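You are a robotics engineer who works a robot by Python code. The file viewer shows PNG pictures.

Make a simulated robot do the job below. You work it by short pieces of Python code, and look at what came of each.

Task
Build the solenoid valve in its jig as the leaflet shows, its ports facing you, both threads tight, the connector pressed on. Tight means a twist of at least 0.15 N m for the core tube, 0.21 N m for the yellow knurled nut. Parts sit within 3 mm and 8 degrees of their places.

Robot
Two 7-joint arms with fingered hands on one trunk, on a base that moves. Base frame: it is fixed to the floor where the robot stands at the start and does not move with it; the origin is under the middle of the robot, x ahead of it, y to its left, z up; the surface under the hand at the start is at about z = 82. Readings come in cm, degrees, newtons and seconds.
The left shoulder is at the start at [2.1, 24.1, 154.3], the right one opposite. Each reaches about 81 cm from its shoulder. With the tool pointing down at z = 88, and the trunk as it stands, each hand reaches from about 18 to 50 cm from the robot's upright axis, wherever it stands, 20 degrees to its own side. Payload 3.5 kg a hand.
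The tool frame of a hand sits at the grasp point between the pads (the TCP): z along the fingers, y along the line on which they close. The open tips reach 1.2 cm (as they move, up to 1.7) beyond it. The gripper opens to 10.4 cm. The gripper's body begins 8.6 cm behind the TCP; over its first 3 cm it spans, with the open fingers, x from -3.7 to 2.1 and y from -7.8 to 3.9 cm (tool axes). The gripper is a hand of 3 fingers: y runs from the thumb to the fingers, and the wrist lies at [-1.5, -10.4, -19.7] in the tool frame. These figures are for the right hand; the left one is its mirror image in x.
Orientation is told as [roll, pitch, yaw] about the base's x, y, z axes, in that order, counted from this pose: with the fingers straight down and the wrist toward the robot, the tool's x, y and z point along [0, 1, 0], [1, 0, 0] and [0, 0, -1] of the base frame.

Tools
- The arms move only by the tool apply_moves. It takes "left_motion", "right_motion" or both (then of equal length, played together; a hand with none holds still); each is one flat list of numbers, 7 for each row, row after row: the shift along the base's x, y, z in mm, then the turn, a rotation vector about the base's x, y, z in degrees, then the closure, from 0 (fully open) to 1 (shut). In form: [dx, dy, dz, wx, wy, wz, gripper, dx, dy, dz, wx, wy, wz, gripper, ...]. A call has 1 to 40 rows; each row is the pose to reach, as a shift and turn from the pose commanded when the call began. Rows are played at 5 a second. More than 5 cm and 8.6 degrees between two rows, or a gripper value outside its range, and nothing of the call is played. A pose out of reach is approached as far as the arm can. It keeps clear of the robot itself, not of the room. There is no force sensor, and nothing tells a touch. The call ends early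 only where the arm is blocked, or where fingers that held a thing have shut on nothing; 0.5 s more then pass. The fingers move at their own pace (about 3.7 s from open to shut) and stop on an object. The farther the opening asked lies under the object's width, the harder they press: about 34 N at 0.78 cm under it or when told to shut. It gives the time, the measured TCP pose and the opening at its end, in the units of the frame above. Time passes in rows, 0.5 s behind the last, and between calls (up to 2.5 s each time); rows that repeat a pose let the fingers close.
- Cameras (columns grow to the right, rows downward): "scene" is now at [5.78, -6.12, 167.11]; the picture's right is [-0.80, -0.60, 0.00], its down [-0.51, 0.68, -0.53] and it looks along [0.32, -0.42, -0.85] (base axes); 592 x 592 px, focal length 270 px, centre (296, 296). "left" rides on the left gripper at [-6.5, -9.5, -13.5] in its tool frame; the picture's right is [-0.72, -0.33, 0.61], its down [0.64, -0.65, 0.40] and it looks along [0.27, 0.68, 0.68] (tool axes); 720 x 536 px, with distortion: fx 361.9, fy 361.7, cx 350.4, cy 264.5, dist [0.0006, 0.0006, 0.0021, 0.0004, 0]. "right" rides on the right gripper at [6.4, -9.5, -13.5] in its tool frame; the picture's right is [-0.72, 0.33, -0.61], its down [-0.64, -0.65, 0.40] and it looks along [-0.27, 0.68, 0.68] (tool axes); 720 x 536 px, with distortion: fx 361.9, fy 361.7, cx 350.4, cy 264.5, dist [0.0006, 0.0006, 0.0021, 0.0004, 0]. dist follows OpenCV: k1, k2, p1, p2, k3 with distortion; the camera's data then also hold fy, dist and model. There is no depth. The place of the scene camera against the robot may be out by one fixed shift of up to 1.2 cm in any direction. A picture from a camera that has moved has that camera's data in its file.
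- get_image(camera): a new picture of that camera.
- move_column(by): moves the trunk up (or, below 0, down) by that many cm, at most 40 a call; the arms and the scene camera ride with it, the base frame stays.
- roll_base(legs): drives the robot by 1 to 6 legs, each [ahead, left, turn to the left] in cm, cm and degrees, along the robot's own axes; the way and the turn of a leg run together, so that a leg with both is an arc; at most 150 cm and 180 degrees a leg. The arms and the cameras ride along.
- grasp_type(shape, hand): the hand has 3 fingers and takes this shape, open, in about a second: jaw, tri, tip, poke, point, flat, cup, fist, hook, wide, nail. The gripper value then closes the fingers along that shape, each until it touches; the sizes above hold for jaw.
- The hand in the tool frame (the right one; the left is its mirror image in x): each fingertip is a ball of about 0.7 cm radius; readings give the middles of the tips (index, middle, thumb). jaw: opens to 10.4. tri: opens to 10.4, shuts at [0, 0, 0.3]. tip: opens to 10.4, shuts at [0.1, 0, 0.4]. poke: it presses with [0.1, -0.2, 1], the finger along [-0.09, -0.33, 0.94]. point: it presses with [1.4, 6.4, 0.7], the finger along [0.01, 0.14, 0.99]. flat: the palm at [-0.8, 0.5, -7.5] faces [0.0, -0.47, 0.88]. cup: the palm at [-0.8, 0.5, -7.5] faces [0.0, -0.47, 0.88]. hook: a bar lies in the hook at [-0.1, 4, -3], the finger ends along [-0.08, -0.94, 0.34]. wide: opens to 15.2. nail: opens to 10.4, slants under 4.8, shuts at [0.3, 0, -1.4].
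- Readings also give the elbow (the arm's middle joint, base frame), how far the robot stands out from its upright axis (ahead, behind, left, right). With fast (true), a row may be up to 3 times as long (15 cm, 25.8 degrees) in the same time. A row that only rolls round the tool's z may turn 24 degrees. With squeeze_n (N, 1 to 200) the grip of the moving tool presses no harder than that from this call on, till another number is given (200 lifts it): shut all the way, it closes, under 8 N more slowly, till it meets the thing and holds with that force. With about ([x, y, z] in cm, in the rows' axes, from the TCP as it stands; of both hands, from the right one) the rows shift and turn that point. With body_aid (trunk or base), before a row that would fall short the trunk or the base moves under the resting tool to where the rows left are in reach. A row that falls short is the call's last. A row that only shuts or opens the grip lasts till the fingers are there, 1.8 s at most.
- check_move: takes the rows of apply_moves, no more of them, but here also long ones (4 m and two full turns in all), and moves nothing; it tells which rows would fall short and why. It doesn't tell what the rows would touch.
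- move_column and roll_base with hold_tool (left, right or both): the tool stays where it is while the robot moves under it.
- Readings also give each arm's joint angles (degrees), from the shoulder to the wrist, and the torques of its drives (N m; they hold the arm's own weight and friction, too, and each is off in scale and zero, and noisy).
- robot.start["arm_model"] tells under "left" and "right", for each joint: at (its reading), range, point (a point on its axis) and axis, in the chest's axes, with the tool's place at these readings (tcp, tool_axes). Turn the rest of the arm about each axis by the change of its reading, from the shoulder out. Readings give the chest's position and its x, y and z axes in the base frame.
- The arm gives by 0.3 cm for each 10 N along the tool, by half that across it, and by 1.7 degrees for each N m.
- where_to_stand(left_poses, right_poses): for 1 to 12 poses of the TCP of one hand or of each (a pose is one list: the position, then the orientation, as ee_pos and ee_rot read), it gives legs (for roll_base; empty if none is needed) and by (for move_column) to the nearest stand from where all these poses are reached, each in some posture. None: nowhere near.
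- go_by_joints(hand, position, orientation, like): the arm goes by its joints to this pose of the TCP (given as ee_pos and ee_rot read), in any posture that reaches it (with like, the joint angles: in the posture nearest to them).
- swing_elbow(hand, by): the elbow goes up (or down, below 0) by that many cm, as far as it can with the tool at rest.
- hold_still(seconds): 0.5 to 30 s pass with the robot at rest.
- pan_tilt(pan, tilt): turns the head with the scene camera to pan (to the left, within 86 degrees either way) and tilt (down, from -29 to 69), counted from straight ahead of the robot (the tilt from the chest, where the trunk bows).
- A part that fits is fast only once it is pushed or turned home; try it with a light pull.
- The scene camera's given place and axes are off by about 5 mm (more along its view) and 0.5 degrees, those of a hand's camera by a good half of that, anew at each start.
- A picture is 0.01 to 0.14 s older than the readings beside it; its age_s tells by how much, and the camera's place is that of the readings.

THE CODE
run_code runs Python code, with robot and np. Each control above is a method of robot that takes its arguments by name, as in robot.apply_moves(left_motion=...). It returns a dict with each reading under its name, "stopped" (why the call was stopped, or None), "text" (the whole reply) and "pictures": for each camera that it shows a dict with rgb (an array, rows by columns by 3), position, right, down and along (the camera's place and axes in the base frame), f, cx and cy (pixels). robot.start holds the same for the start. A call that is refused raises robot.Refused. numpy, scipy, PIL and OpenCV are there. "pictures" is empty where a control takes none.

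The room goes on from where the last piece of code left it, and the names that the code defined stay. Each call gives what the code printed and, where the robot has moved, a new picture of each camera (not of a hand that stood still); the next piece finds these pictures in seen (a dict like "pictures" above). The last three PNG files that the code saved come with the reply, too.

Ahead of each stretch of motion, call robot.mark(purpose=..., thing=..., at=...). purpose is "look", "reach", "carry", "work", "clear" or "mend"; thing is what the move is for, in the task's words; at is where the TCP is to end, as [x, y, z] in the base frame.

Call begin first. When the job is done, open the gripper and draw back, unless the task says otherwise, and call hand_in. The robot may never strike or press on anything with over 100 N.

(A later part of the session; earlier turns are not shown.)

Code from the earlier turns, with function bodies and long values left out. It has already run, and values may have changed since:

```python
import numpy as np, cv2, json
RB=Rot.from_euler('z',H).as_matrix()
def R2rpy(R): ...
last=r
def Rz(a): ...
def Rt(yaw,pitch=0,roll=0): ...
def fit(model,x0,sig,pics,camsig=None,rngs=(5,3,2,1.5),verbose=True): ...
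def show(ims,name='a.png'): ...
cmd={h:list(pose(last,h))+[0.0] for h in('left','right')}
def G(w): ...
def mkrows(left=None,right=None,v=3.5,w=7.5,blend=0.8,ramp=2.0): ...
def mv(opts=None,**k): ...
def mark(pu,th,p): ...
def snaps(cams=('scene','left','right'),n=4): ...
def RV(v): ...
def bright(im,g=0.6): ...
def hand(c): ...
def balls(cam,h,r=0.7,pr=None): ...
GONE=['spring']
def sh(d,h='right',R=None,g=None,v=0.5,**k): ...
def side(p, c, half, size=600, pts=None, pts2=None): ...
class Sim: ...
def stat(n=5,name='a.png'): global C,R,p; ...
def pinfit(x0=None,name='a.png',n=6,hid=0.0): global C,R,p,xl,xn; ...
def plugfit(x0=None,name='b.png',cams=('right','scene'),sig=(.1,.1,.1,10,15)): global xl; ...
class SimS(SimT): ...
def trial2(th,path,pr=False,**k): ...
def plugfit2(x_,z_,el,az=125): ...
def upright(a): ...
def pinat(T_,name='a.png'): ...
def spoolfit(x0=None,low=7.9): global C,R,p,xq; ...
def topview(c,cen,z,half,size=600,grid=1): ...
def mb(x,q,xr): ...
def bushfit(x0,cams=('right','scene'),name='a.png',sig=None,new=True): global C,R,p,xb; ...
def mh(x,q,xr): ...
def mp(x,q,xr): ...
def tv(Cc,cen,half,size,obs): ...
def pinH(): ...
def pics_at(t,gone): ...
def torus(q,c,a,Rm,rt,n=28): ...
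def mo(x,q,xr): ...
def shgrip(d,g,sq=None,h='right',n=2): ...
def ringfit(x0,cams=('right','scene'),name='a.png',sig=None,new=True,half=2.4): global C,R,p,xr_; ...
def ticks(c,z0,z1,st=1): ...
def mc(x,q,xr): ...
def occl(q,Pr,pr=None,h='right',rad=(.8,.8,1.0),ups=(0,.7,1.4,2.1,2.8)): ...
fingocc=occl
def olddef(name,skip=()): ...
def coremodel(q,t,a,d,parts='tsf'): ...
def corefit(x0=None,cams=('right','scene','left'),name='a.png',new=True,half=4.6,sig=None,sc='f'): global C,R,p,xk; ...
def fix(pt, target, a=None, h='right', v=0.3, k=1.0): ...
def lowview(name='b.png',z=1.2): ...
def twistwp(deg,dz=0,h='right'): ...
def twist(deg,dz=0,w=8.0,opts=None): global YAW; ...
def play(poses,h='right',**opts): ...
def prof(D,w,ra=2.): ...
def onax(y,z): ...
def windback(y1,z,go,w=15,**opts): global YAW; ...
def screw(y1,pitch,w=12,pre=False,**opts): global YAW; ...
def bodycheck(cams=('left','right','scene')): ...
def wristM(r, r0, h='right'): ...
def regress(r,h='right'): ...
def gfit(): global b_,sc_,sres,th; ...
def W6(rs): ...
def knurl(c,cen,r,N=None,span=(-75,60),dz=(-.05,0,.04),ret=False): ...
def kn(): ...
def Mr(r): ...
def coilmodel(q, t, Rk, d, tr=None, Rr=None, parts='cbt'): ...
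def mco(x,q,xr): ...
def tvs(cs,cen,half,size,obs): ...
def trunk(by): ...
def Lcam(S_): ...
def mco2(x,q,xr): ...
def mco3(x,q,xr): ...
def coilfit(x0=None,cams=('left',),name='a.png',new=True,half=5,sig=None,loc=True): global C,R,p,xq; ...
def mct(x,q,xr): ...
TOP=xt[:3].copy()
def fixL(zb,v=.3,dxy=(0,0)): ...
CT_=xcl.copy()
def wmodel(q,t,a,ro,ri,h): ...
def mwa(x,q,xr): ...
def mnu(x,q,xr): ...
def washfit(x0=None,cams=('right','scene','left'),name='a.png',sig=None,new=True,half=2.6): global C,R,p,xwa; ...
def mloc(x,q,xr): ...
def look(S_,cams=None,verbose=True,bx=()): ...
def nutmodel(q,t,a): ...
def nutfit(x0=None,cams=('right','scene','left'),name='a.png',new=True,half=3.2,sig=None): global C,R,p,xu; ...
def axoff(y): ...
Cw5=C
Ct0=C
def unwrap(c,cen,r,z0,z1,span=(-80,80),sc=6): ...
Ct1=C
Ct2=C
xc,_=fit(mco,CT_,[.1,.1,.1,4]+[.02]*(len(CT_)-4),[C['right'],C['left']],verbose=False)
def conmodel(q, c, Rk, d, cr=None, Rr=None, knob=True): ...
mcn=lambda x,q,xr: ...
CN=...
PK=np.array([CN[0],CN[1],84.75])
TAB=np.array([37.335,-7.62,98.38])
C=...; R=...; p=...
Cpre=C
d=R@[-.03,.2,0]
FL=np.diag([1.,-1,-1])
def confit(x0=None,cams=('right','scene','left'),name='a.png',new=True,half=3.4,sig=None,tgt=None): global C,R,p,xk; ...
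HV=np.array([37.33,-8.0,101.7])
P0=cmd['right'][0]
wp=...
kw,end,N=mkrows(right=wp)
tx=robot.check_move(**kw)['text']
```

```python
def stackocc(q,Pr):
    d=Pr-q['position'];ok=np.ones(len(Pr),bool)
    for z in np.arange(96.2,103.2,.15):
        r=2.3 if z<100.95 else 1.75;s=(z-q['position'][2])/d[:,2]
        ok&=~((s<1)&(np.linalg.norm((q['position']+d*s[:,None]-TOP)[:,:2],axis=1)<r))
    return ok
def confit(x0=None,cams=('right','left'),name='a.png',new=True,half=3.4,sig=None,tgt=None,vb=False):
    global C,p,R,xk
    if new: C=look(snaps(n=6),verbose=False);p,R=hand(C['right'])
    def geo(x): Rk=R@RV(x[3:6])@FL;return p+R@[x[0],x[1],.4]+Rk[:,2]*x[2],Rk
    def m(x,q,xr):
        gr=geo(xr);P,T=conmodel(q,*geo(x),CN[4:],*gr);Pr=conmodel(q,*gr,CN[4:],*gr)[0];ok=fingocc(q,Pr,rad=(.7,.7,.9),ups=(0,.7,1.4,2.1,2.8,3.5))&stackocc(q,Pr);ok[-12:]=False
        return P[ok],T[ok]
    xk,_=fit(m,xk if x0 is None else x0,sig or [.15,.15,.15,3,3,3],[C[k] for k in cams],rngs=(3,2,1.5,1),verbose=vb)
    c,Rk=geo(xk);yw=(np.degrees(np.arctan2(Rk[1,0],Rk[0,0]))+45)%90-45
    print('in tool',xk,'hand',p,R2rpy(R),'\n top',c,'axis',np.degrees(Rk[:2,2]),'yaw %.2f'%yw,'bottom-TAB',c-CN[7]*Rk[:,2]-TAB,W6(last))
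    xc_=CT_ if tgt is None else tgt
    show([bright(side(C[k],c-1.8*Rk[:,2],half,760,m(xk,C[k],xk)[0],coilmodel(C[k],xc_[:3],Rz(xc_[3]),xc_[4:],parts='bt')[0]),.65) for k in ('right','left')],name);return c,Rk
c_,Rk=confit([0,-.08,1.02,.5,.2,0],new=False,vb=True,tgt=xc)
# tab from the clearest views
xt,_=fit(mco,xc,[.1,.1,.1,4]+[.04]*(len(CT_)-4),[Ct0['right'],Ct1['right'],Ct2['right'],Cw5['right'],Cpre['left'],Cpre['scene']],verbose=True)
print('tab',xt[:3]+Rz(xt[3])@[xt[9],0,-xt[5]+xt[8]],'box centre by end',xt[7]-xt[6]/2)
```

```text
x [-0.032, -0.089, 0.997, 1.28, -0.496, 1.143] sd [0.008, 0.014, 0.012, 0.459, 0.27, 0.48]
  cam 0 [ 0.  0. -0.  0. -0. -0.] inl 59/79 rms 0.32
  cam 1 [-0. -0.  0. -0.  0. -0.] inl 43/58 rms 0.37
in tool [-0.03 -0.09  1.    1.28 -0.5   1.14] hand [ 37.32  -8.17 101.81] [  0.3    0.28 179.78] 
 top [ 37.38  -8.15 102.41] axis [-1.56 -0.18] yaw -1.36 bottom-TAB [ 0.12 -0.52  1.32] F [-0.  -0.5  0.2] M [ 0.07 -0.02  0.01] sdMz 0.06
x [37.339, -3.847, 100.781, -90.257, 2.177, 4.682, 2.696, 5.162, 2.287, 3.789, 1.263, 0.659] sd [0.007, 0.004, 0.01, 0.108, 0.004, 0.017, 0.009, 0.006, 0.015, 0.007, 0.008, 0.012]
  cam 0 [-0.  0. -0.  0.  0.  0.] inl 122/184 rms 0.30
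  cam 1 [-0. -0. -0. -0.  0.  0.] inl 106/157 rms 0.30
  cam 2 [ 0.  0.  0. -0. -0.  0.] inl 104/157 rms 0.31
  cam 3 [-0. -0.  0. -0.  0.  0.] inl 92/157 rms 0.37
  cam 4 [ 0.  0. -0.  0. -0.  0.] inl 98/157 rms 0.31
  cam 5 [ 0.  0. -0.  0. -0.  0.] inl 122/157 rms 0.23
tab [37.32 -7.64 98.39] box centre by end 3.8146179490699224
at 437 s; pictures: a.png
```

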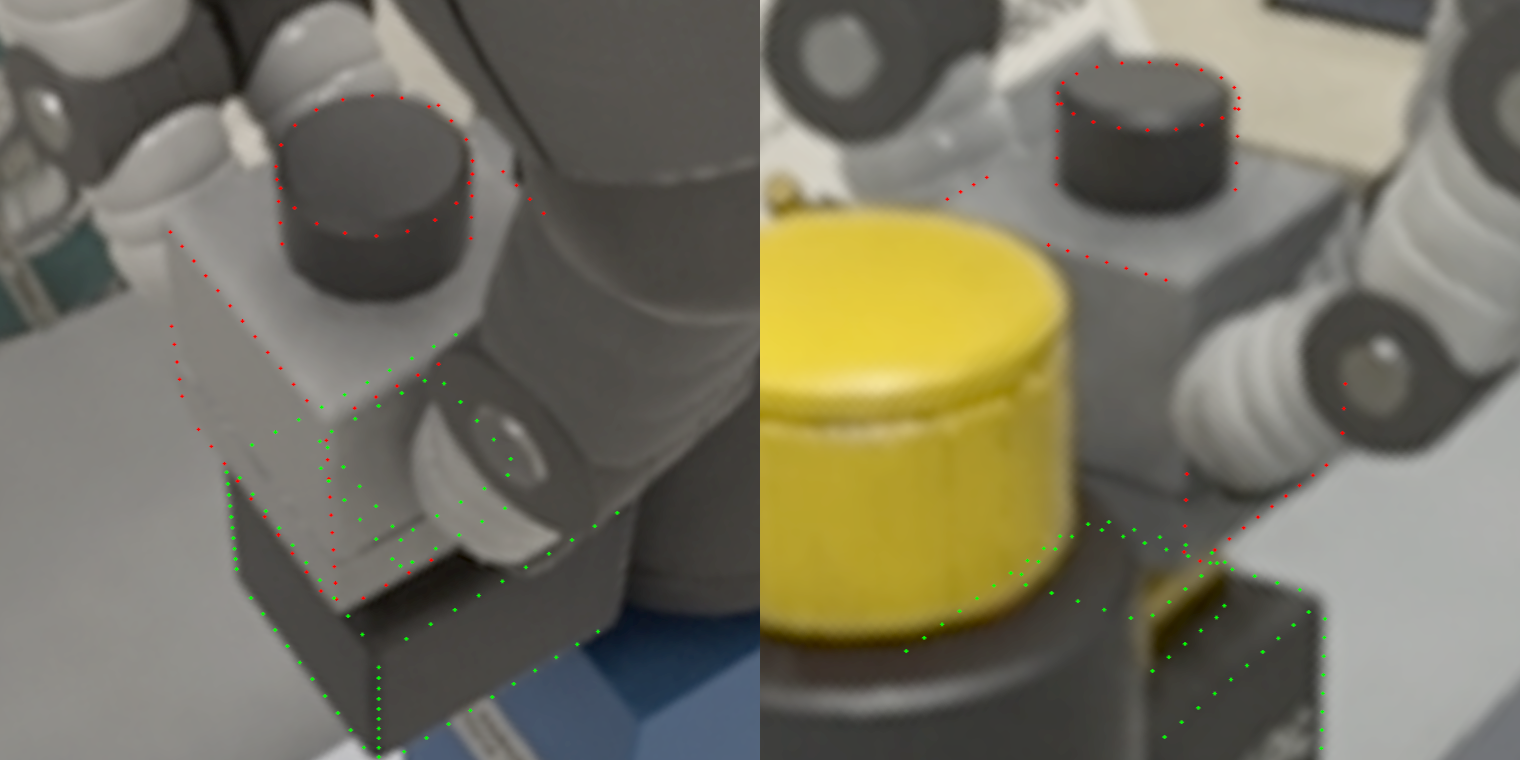

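```python
TAB=np.array([37.325,-7.65,98.39])
def confix(h,dyaw=0,k=.7,v=.4,dxy=(0,0)):
    a=Rk[:,2].copy();a[:2]*=k;a/=np.linalg.norm(a)
    dR=Rz(dyaw)@upright(a);pt=c_-CN[7]*Rk[:,2];new=TAB+[dxy[0],dxy[1],h]+dR@(p-pt)
    return mv(right=[(cmd['right'][0]+(new-p),dR@cmd['right'][1],None)],v=v,w=2)
confix(.85,.8)
c_,Rk=confit(tgt=xt)
r0=last
```

```text
t 437.6 stopped: None chest [  3.67   0.21 124.4 ] bow 5.7
  !! right joints allow a turn about the tool's z of: [100.0, -80.0]
right at [ 37.16  -7.45 101.3 ] [   0.3   -0.5 -179.4] err [-0.08  0.06  0.06] [-0.2 -0.6 -0.5] w 1.91 tips [[0.82, 1.57, 0.36], [-1.07, 1.53, 0.42], [-0.03, -2.06, 0.29]] 
    q [100.3, 18.2, -102.5, 87.9, 129.3, -94.3, -113.5] tq [13.41, -1.45, 5.89, -0.42, 0.51, -0.08, -0.1] elbow [ 35. -30. 126.]
in tool [-0.02 -0.11  1.04  1.22  0.03  0.88] hand [ 37.23  -7.7  101.29] [   0.31   -0.5  -179.47] 
 top [ 37.32  -7.68 101.92] axis [-0.73  0.34] yaw -0.35 bottom-TAB [ 0.03 -0.04  0.83] F [-0.4 -1.1 -1.2] M [ 0.08  0.03 -0.02] sdMz 0.06
at 438 s; pictures: scene, right, a.png
```

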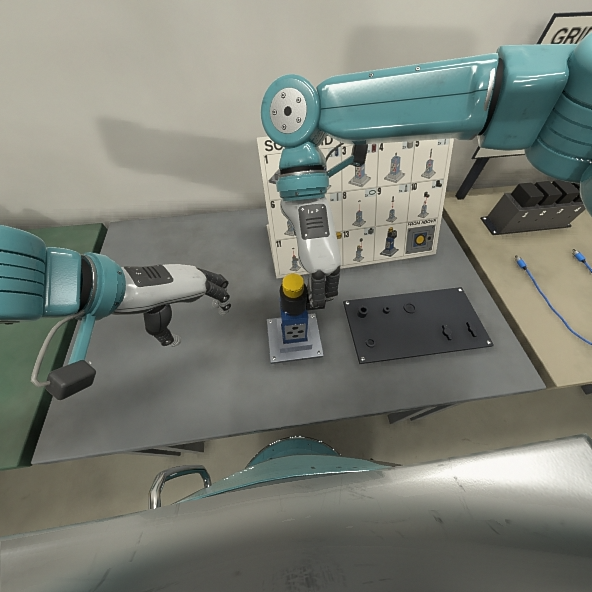

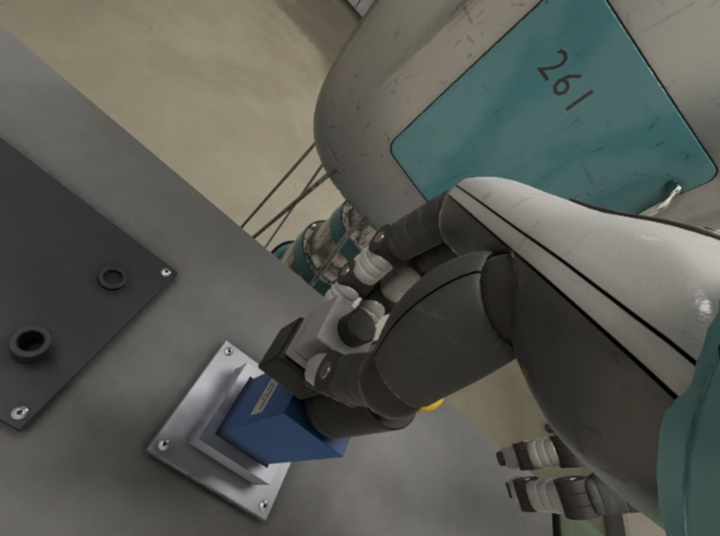

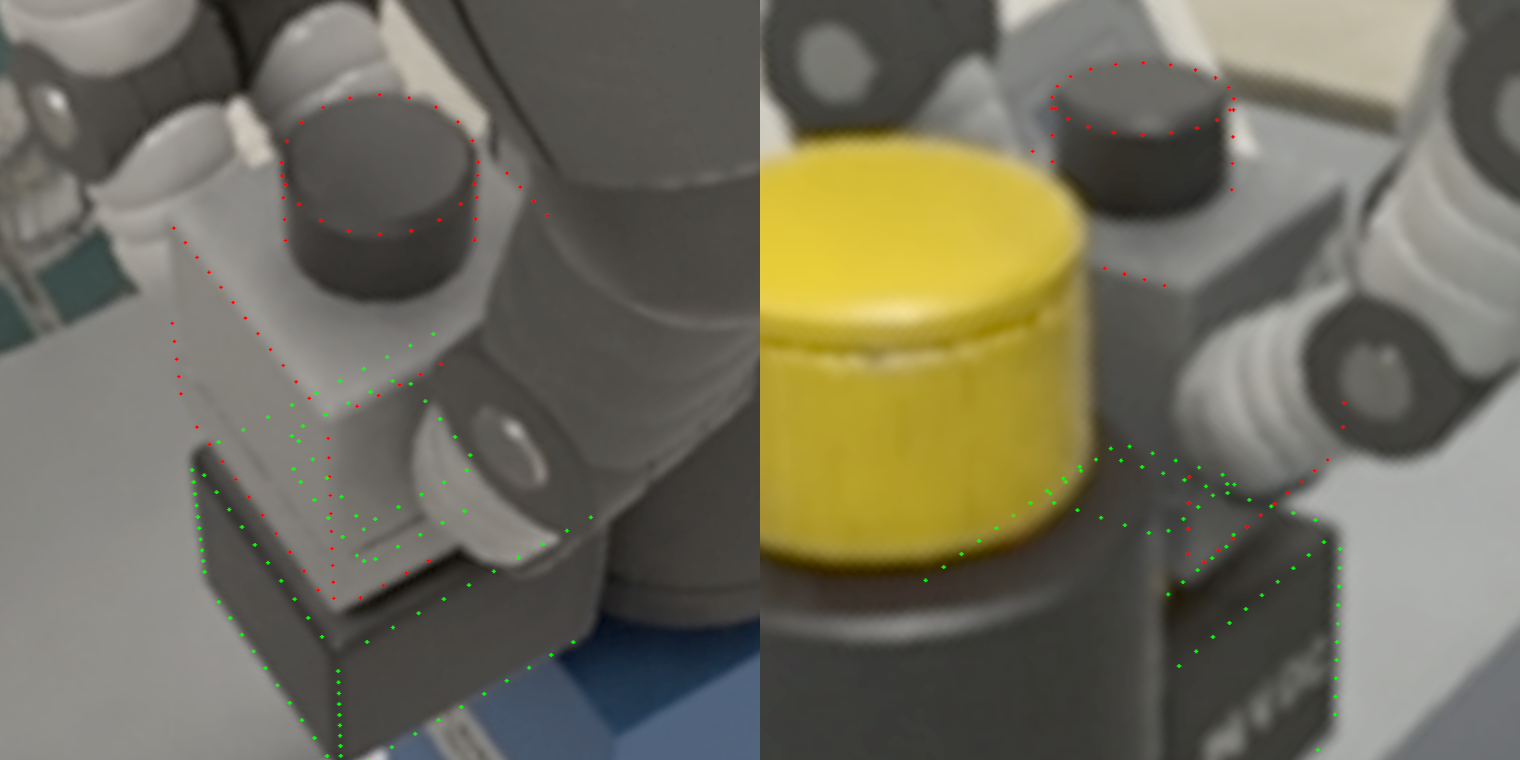

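```python
mark('work','connector',TAB+[0,0,2.1])
sh([-.01,.02,-.5],'right',v=.2)
c_,Rk=confit(tgt=xt)
```

```text
t 438.7 stopped: None chest [  3.66   0.21 124.4 ] bow 5.7
  !! right joints allow a turn about the tool's z of: [100.0, -80.0]
right at [ 37.08  -7.52 101.23] [   0.2   -0.9 -179.4] err [-0.15 -0.03  0.49] [-0.1 -0.2 -0.5] w 1.93 tips [[0.82, 1.57, 0.36], [-1.07, 1.53, 0.42], [-0.03, -2.06, 0.29]] 
    q [99.8, 18.1, -102.4, 87.4, 129.3, -94.5, -113.8] tq [11.07, -1.31, 4.25, -0.01, 0.08, 0.24, -0.18] elbow [ 35. -30. 126.]
in tool [ 0.   -0.14  1.11  1.3   0.75  1.08] hand [ 37.22  -7.67 101.02] [   0.23   -0.91 -179.49] 
 top [ 37.34  -7.65 101.72] axis [-0.39  0.99] yaw -0.57 bottom-TAB [ 0.04 -0.05  0.63] F [ 0.6 -1.1  5.5] M [ 0.05  0.04 -0.04] sdMz 0.06
at 439 s; pictures: scene, a.png
```

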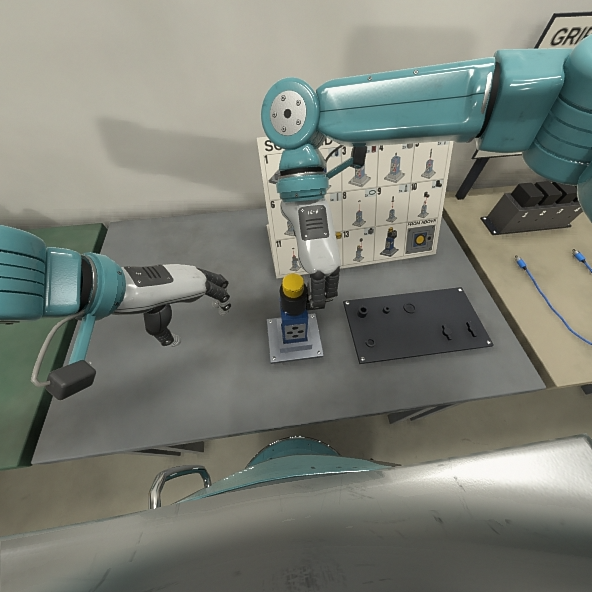

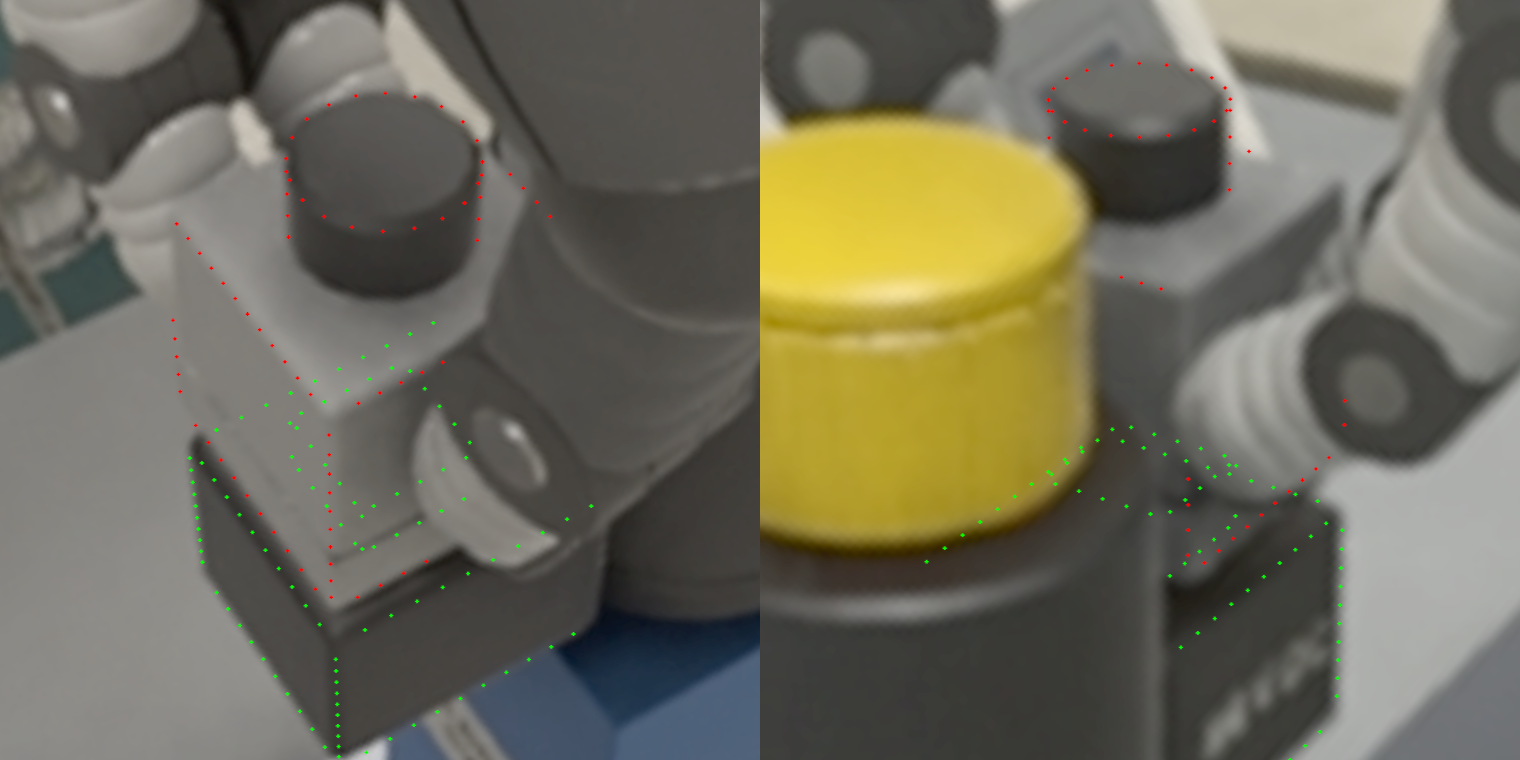

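```python
Cp1=C;rp1=last
VV=[Ct0['right'],Ct1['right'],Ct2['right'],Cw5['right'],Cpre['left'],Cpre['scene']]
ims=[bright(side(c,TAB+[0,0,-.2],2.6,520,coilmodel(c,xt[:3],Rz(xt[3]),xt[4:],parts='bt')[0]),.5) for c in VV]
show(ims[:3],'a.png');show(ims[3:],'b.png')
```

```text
at 439 s; pictures: a.png, b.png
```

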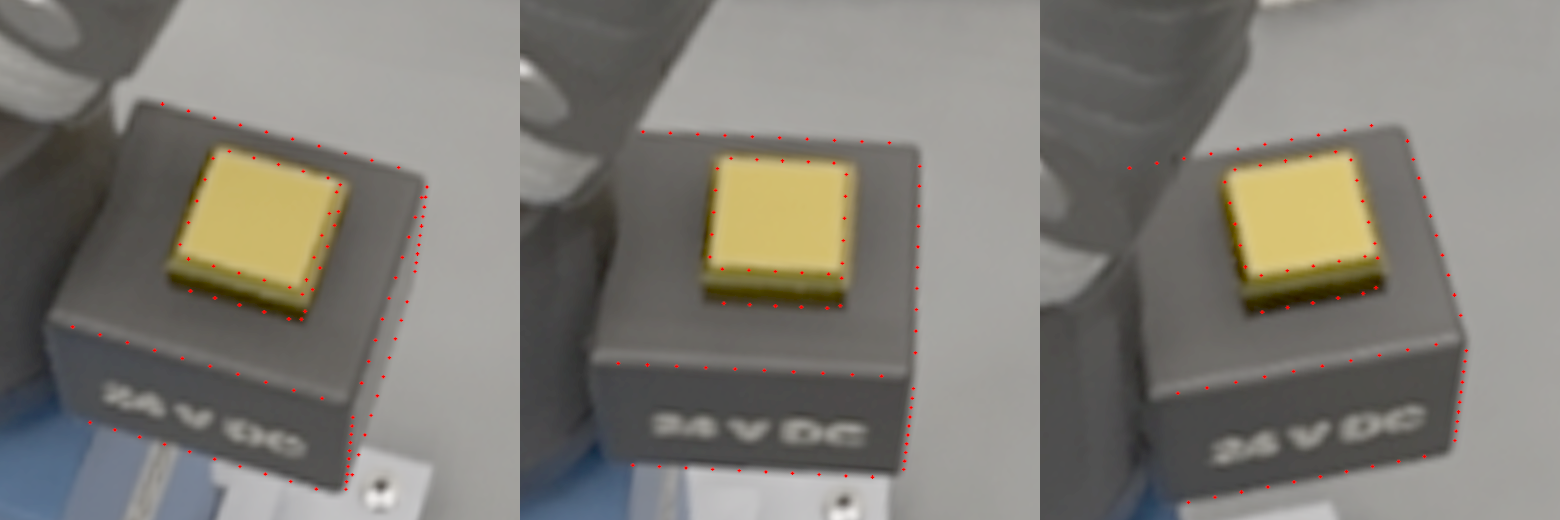

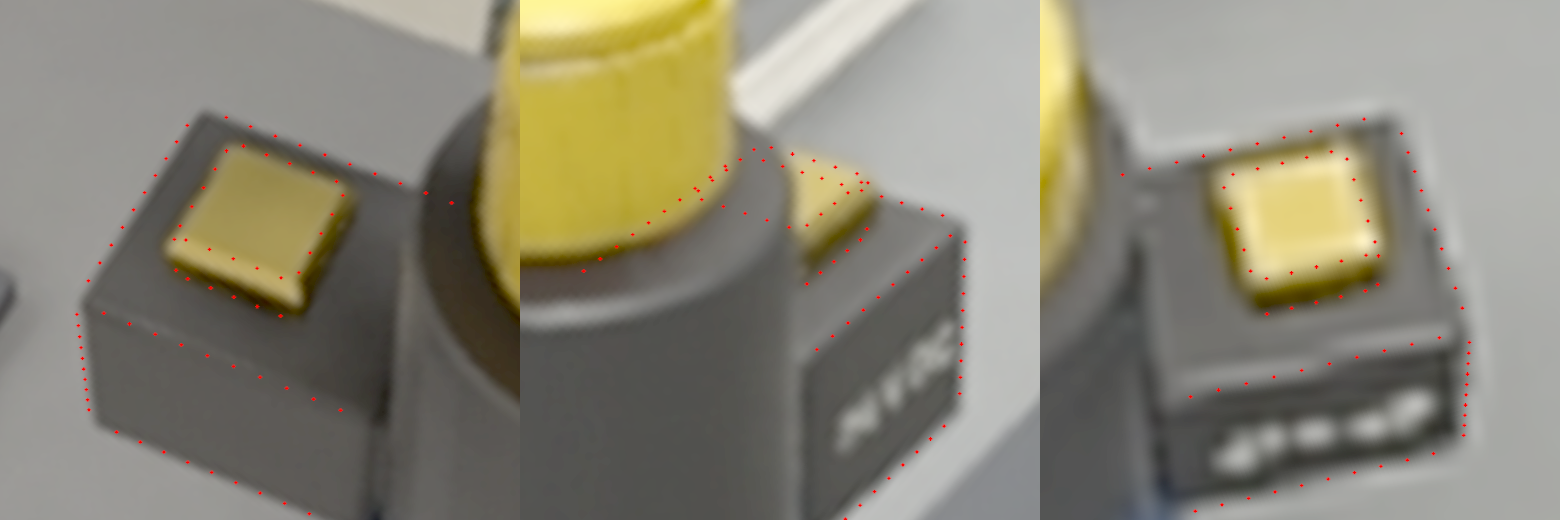

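```python
sh([-.04,.07,-.45],'right',v=.2)
c_,Rk=confit(tgt=xt)
```

```text
t 439.9 stopped: None chest [  3.64   0.21 124.4 ] bow 5.6
  !! right joints allow a turn about the tool's z of: [100.0, -80.0]
right at [ 37.16  -7.56 100.97] [   0.2   -0.9 -179.4] err [-0.03 -0.14  0.68] [-0.1 -0.2 -0.5] w 1.94 tips [[0.82, 1.57, 0.36], [-1.07, 1.53, 0.42], [-0.03, -2.06, 0.29]] 
    q [99.5, 18.0, -102.4, 87.3, 129.0, -94.4, -113.8] tq [9.14, -1.88, 3.13, -0.04, -0.24, 0.59, -0.3] elbow [ 35. -31. 126.]
in tool [-0.01 -0.13  1.11  1.41  1.45  1.09] hand [ 37.22  -7.67 100.88] [   0.2    -0.86 -179.51] 
 top [ 37.33  -7.63 101.59] axis [-0.55  1.66] yaw -0.59 bottom-TAB [ 0.03 -0.06  0.49] F [ 0.7 -1.8 10.6] M [ 0.04 -0.02 -0.08] sdMz 0.06
at 440 s; pictures: scene, a.png
```

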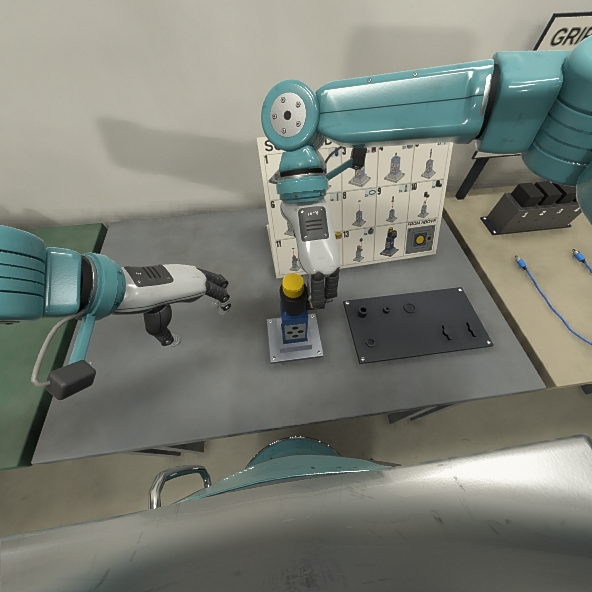

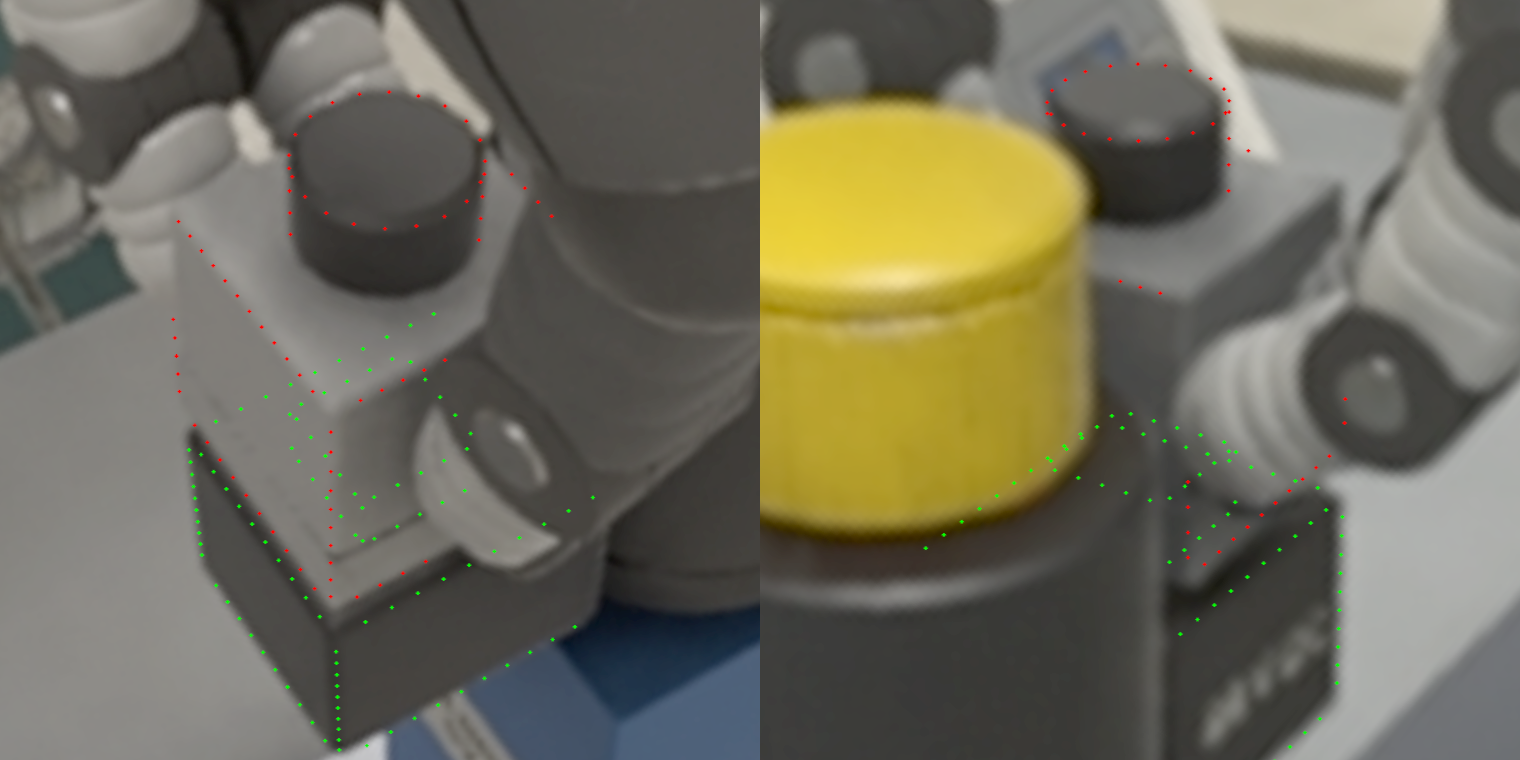

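```python
sh([.02,-.08,-.45],'right',v=.2)
c_,Rk=confit(tgt=xt);xb=bodycheck()
```

```text
t 441.2 stopped: None chest [  3.63   0.22 124.4 ] bow 5.6
  !! right joints allow a turn about the tool's z of: [100.0, -80.0]
right at [ 37.14  -7.67 100.65] [   0.2   -0.8 -179.4] err [-0.07 -0.17  0.81] [-0.1 -0.3 -0.5] w 1.93 tips [[0.82, 1.57, 0.36], [-0.89, 1.58, 0.38], [-0.11, -1.99, 0.3]] 
    q [99.1, 18.1, -102.5, 87.4, 128.6, -94.1, -114.0] tq [8.23, -1.98, 2.84, -0.09, -0.4, 0.72, -0.26] elbow [ 35. -30. 125.]
in tool [-0.04 -0.11  1.14  1.47  0.56 -0.95] hand [ 37.21  -7.71 100.48] [   0.15   -0.87 -179.48] 
 top [ 37.3   -7.65 101.22] axis [-0.61  0.69] yaw 1.48 bottom-TAB [ 0.01 -0.04  0.12] F [ 0.7 -2.  12.5] M [ 0.07 -0.02 -0.03] sdMz 0.06
body [37.32 -3.82 95.39  0.41  0.32 -0.88] change [0.01 0.01 0.04 0.41 0.32 0.22]
at 441 s; pictures: scene, right, a.png
```

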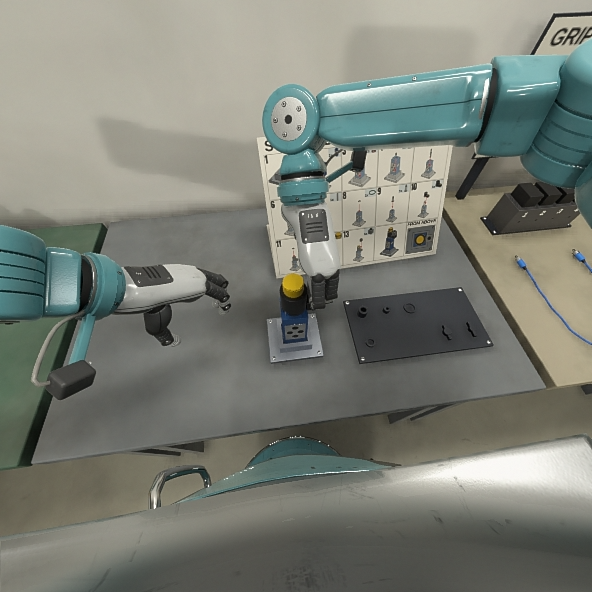

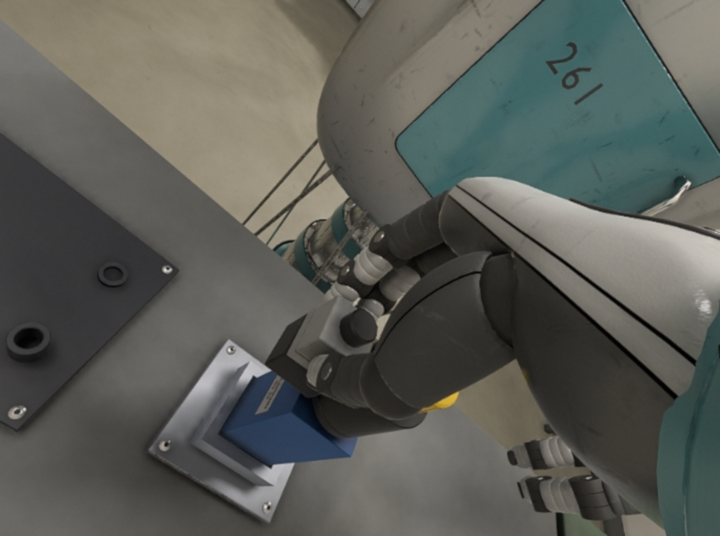

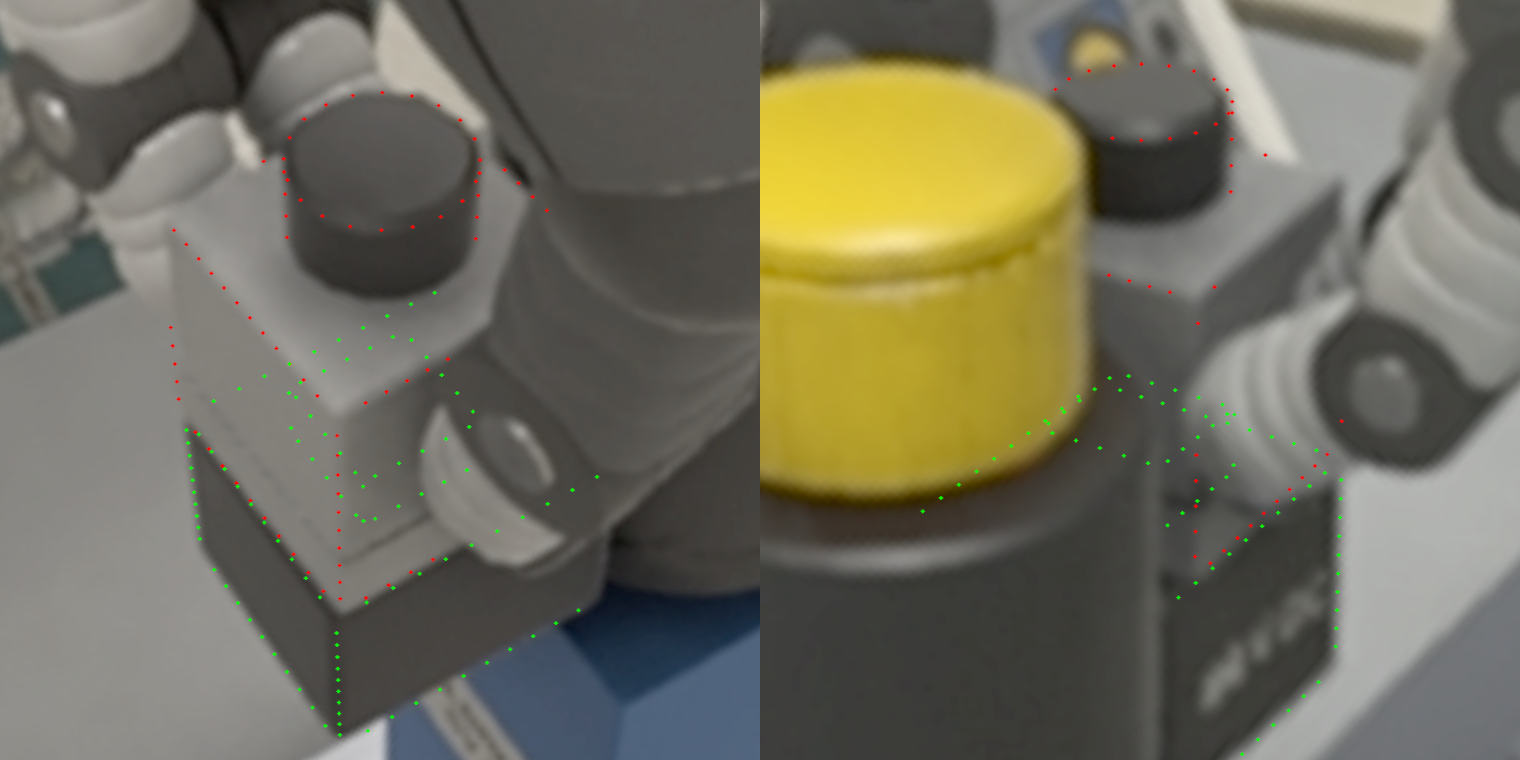

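```python
sh([0,0,-.35],'right',v=.2)
c_,Rk=confit(tgt=xt);xb=bodycheck()
```

```text
t 442.1 stopped: None chest [  3.7    0.26 124.47] bow 5.6
  !! right joints allow a turn about the tool's z of: [100.0, -80.0]
right at [ 37.13  -7.67 100.62] [   0.1   -0.8 -179.4] err [-0.08 -0.17  1.13] [ 0.  -0.3 -0.5] w 1.93 tips [[0.82, 1.57, 0.36], [-0.89, 1.58, 0.38], [-0.11, -1.99, 0.3]] 
    q [99.0, 18.1, -102.4, 87.3, 128.5, -94.1, -114.1] tq [7.27, -1.97, 1.73, 0.12, -0.7, 1.12, -0.3] elbow [ 36. -30. 125.]
in tool [-0.03 -0.13  1.17  1.78  0.6  -1.41] hand [ 37.21  -7.7  100.45] [   0.12   -0.83 -179.47] 
 top [ 37.31  -7.66 101.22] axis [-0.96  0.68] yaw 1.94 bottom-TAB [ 0.03 -0.04  0.12] F [ 1.1 -2.5 16.8] M [0.05 0.01 0.01] sdMz 0.06
body [37.31 -3.81 95.37  0.35  0.26 -0.8 ] change [0.   0.02 0.02 0.35 0.26 0.3 ]
at 442 s; pictures: scene, a.png
```

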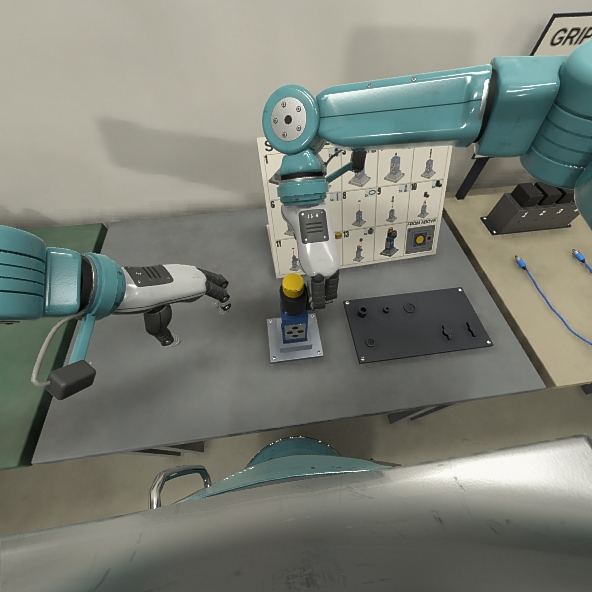

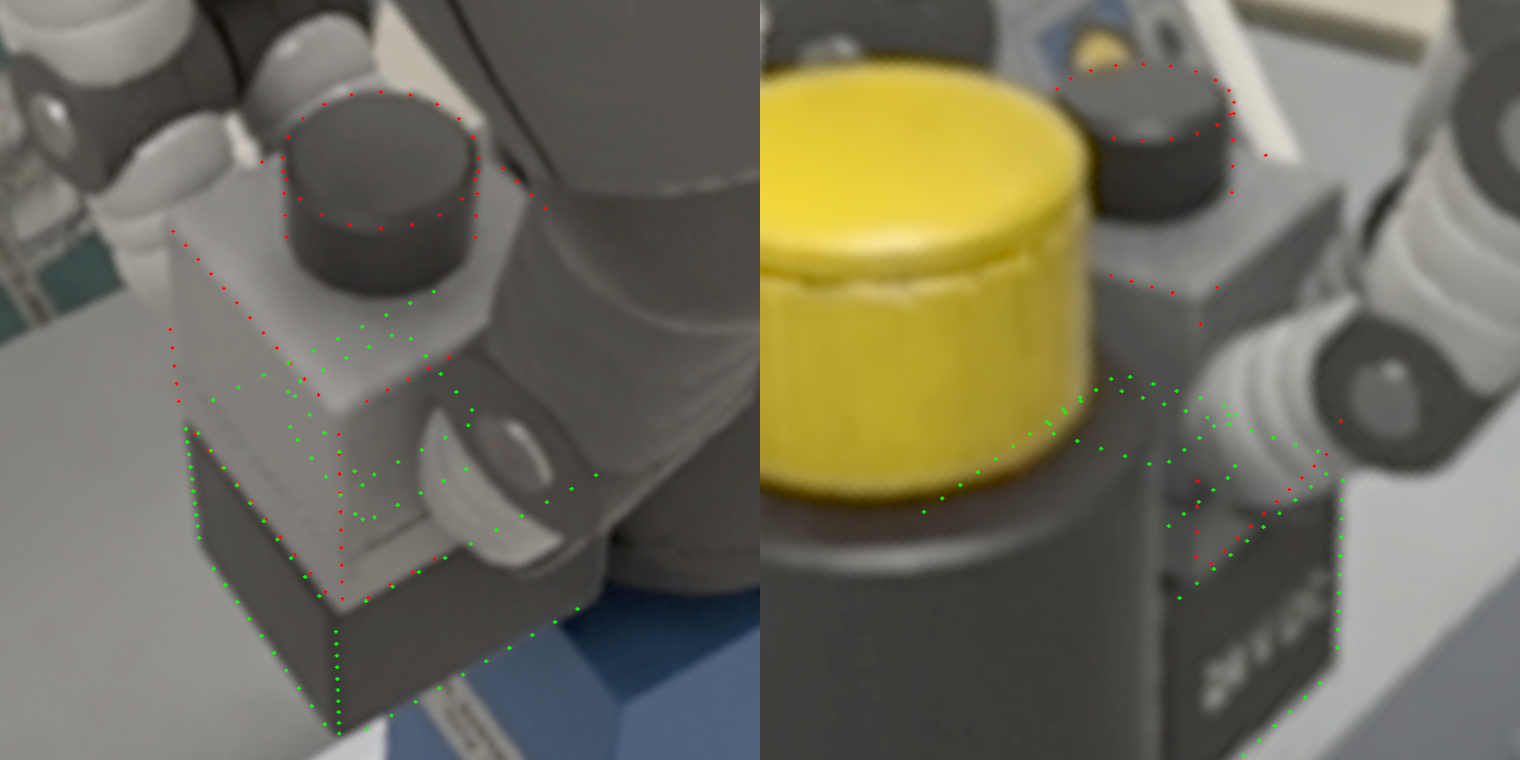

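```python
sh([0,0,1.3],'right',v=.4)
c_,Rk=confit(tgt=xt);xb=bodycheck()
```

```text
t 443.5 stopped: None chest [  3.83   0.27 124.4 ] bow 5.7
  !! right joints allow a turn about the tool's z of: [100.0, -80.0]
right at [ 37.14  -7.56 100.68] [   0.3   -1.  -179.4] err [-0.07 -0.06 -0.11] [-0.2 -0.1 -0.5] w 1.9 tips [[0.82, 1.57, 0.36], [-0.86, 1.78, 0.41], [-0.11, -1.99, 0.3]] 
    q [99.0, 18.1, -102.1, 87.4, 128.6, -94.5, -113.7] tq [14.29, -0.29, 6.92, -0.09, 0.92, -0.64, -0.03] elbow [ 36. -30. 125.]
in tool [-0.03 -0.12  1.04  1.45  0.41 -1.04] hand [ 37.21  -7.69 100.59] [   0.3    -0.97 -179.48] 
 top [ 37.31  -7.65 101.23] axis [-0.49  0.69] yaw 1.57 bottom-TAB [ 0.01 -0.03  0.14] F [ 0.2  0.4 -5.8] M [ 0.02  0.04 -0.02] sdMz 0.06
body [37.32 -3.8  95.37  0.37  0.35 -0.78] change [0.01 0.03 0.02 0.37 0.35 0.32]
at 443 s; pictures: scene, a.png
```

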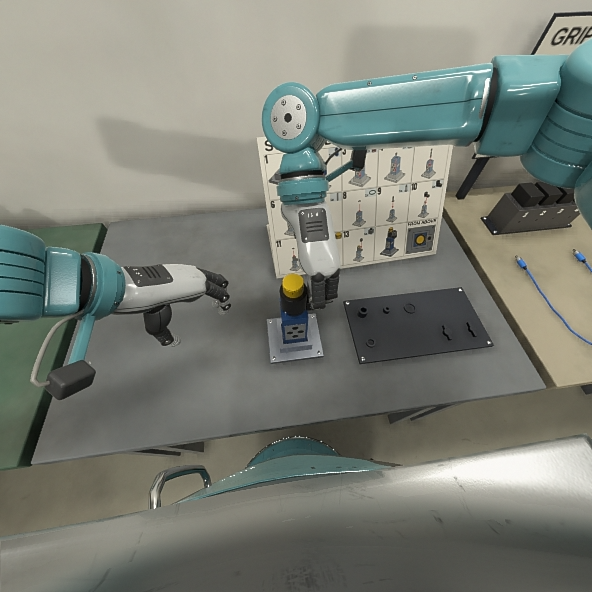

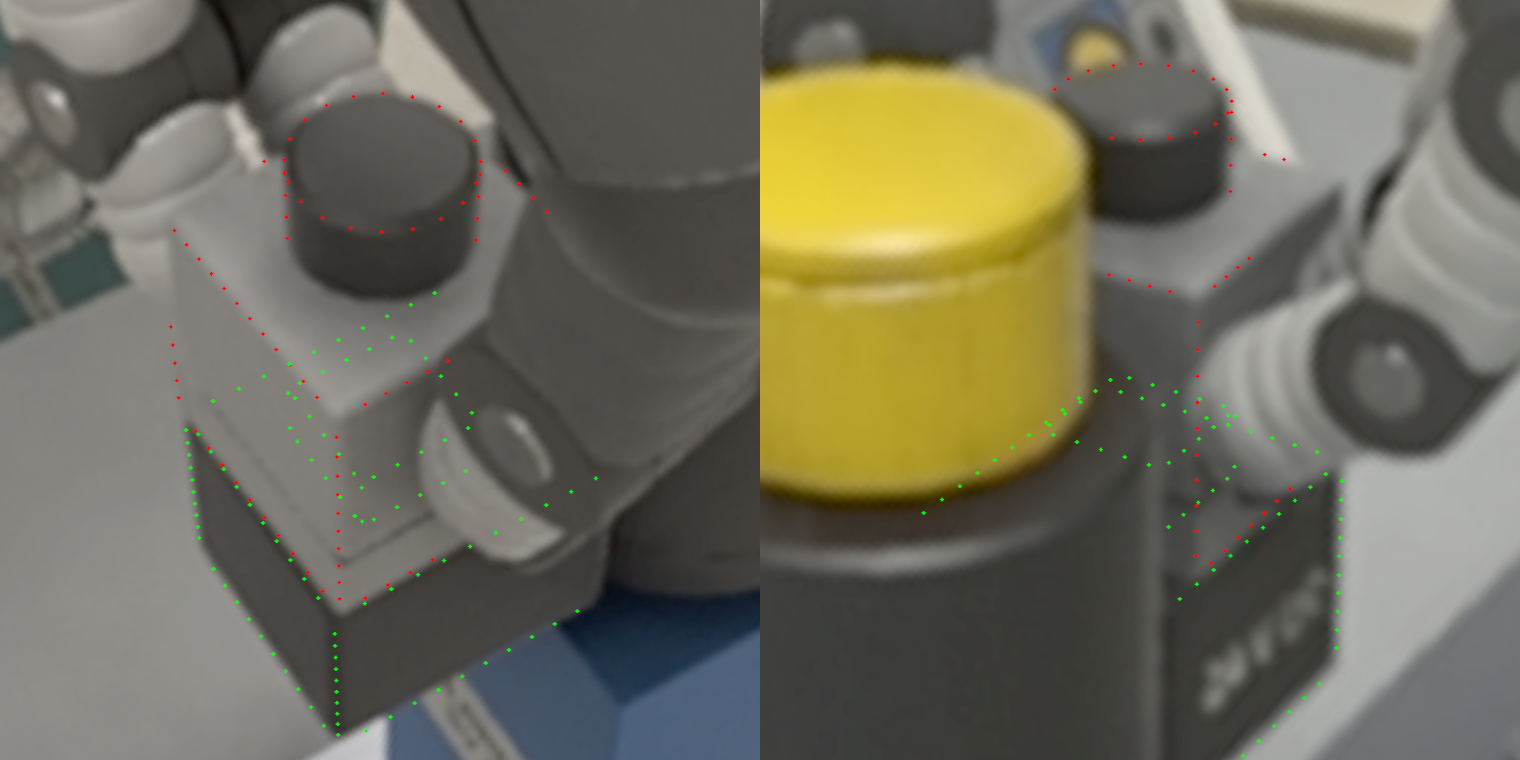

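```python
ER=np.array([33,-22,106.]);EL=np.array([31,18,105.])
mark('clear','connector',ER)
shgrip([0,0,-.25],G(5.6),n=1)
P0=cmd['right'][0];R0=cmd['right'][1]
wr=[(P0+[0,0,5],R0,None,1.6),(np.array([36,-14,106.5]),Rt(150),G(6.5)),(ER,Rt(100),G(8))]
wl=[(EL,cmd['left'][1],G(8))]
kw,end,N=mkrows(right=wr,left=wl);tx=robot.check_move(**kw)['text'];print(N,tx);print((P0+np.array(kw['right_motion']).reshape(-1,7)[:7,:3]@RB/10).round(2),np.array(kw['right_motion']).reshape(-1,7)[:7,5])
if 'every row' in tx and last['right_gripper_width']>4.8: mv(right=wr,left=wl)
```

```text
t 445.1 stopped: None chest [  3.81   0.27 124.41] bow 5.7
  !! right joints allow a turn about the tool's z of: [100.0, -80.0]
right at [ 37.09  -7.55 100.67] [   0.3   -1.  -179.4] err [-0.12 -0.05  0.13] [-0.2 -0.1 -0.5] w 5.44 tips [[0.77, 3.47, 0.37], [-0.91, 3.54, 0.42], [-0.08, -3.56, 0.3]] 
    q [98.9, 18.1, -102.1, 87.4, 128.5, -94.5, -113.6] tq [12.73, -0.9, 5.38, -0.15, 0.46, -0.24, -0.12] elbow [ 36. -30. 125.]
32 left hand would fall short: row 8, 9, 10, 11, 12, 13, 14, 15, 16, 17, 18, 19, 20, 21, 22, 23, 24, 25, 26, 27, 28, 29, 30, 31, 32 (row 8: joint 4 at its end (1 is at the shoulder); short by 0.4 cm and 0.0 degrees; the last pose is in reach with the trunk moved by 10.0 cm; with body_aid the robot looks for a place from which the rows are in reach)
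right hand would fall short: row 17, 18, 19, 20, 21, 22, 23, 24, 25, 26, 27, 28, 29, 30, 31, 32 (row 17: joint 6, 7 at its end (1 is at the shoulder); short by 0.3 cm and 7.0 degrees; another posture of the arm reaches the last pose; with body_aid the robot looks for a place from which the rows are in reach)
left fingertips at the last pose, as now bent (base frame): [[26.8, -20.1, 104.7], [28.5, -19.7, 104.8], [25.9, -12.2, 104.8]]
right fingertips at the last pose, as now bent (base frame): [[12.5, -57.2, 105.8], [10.9, -56.8, 105.8], [13.3, -50.1, 105.8]]
[[ 37.21  -7.5  100.94]
 [ 37.21  -7.5  102.13]
 [ 37.21  -7.5  103.72]
 [ 37.2   -7.54 105.1 ]
 [ 37.16  -7.78 105.58]
 [ 37.1   -8.1  105.63]
 [ 37.04  -8.42 105.68]] [ 0.    0.    0.    1.    6.35 13.8  21.25]
at 445 s; pictures: scene, right
```

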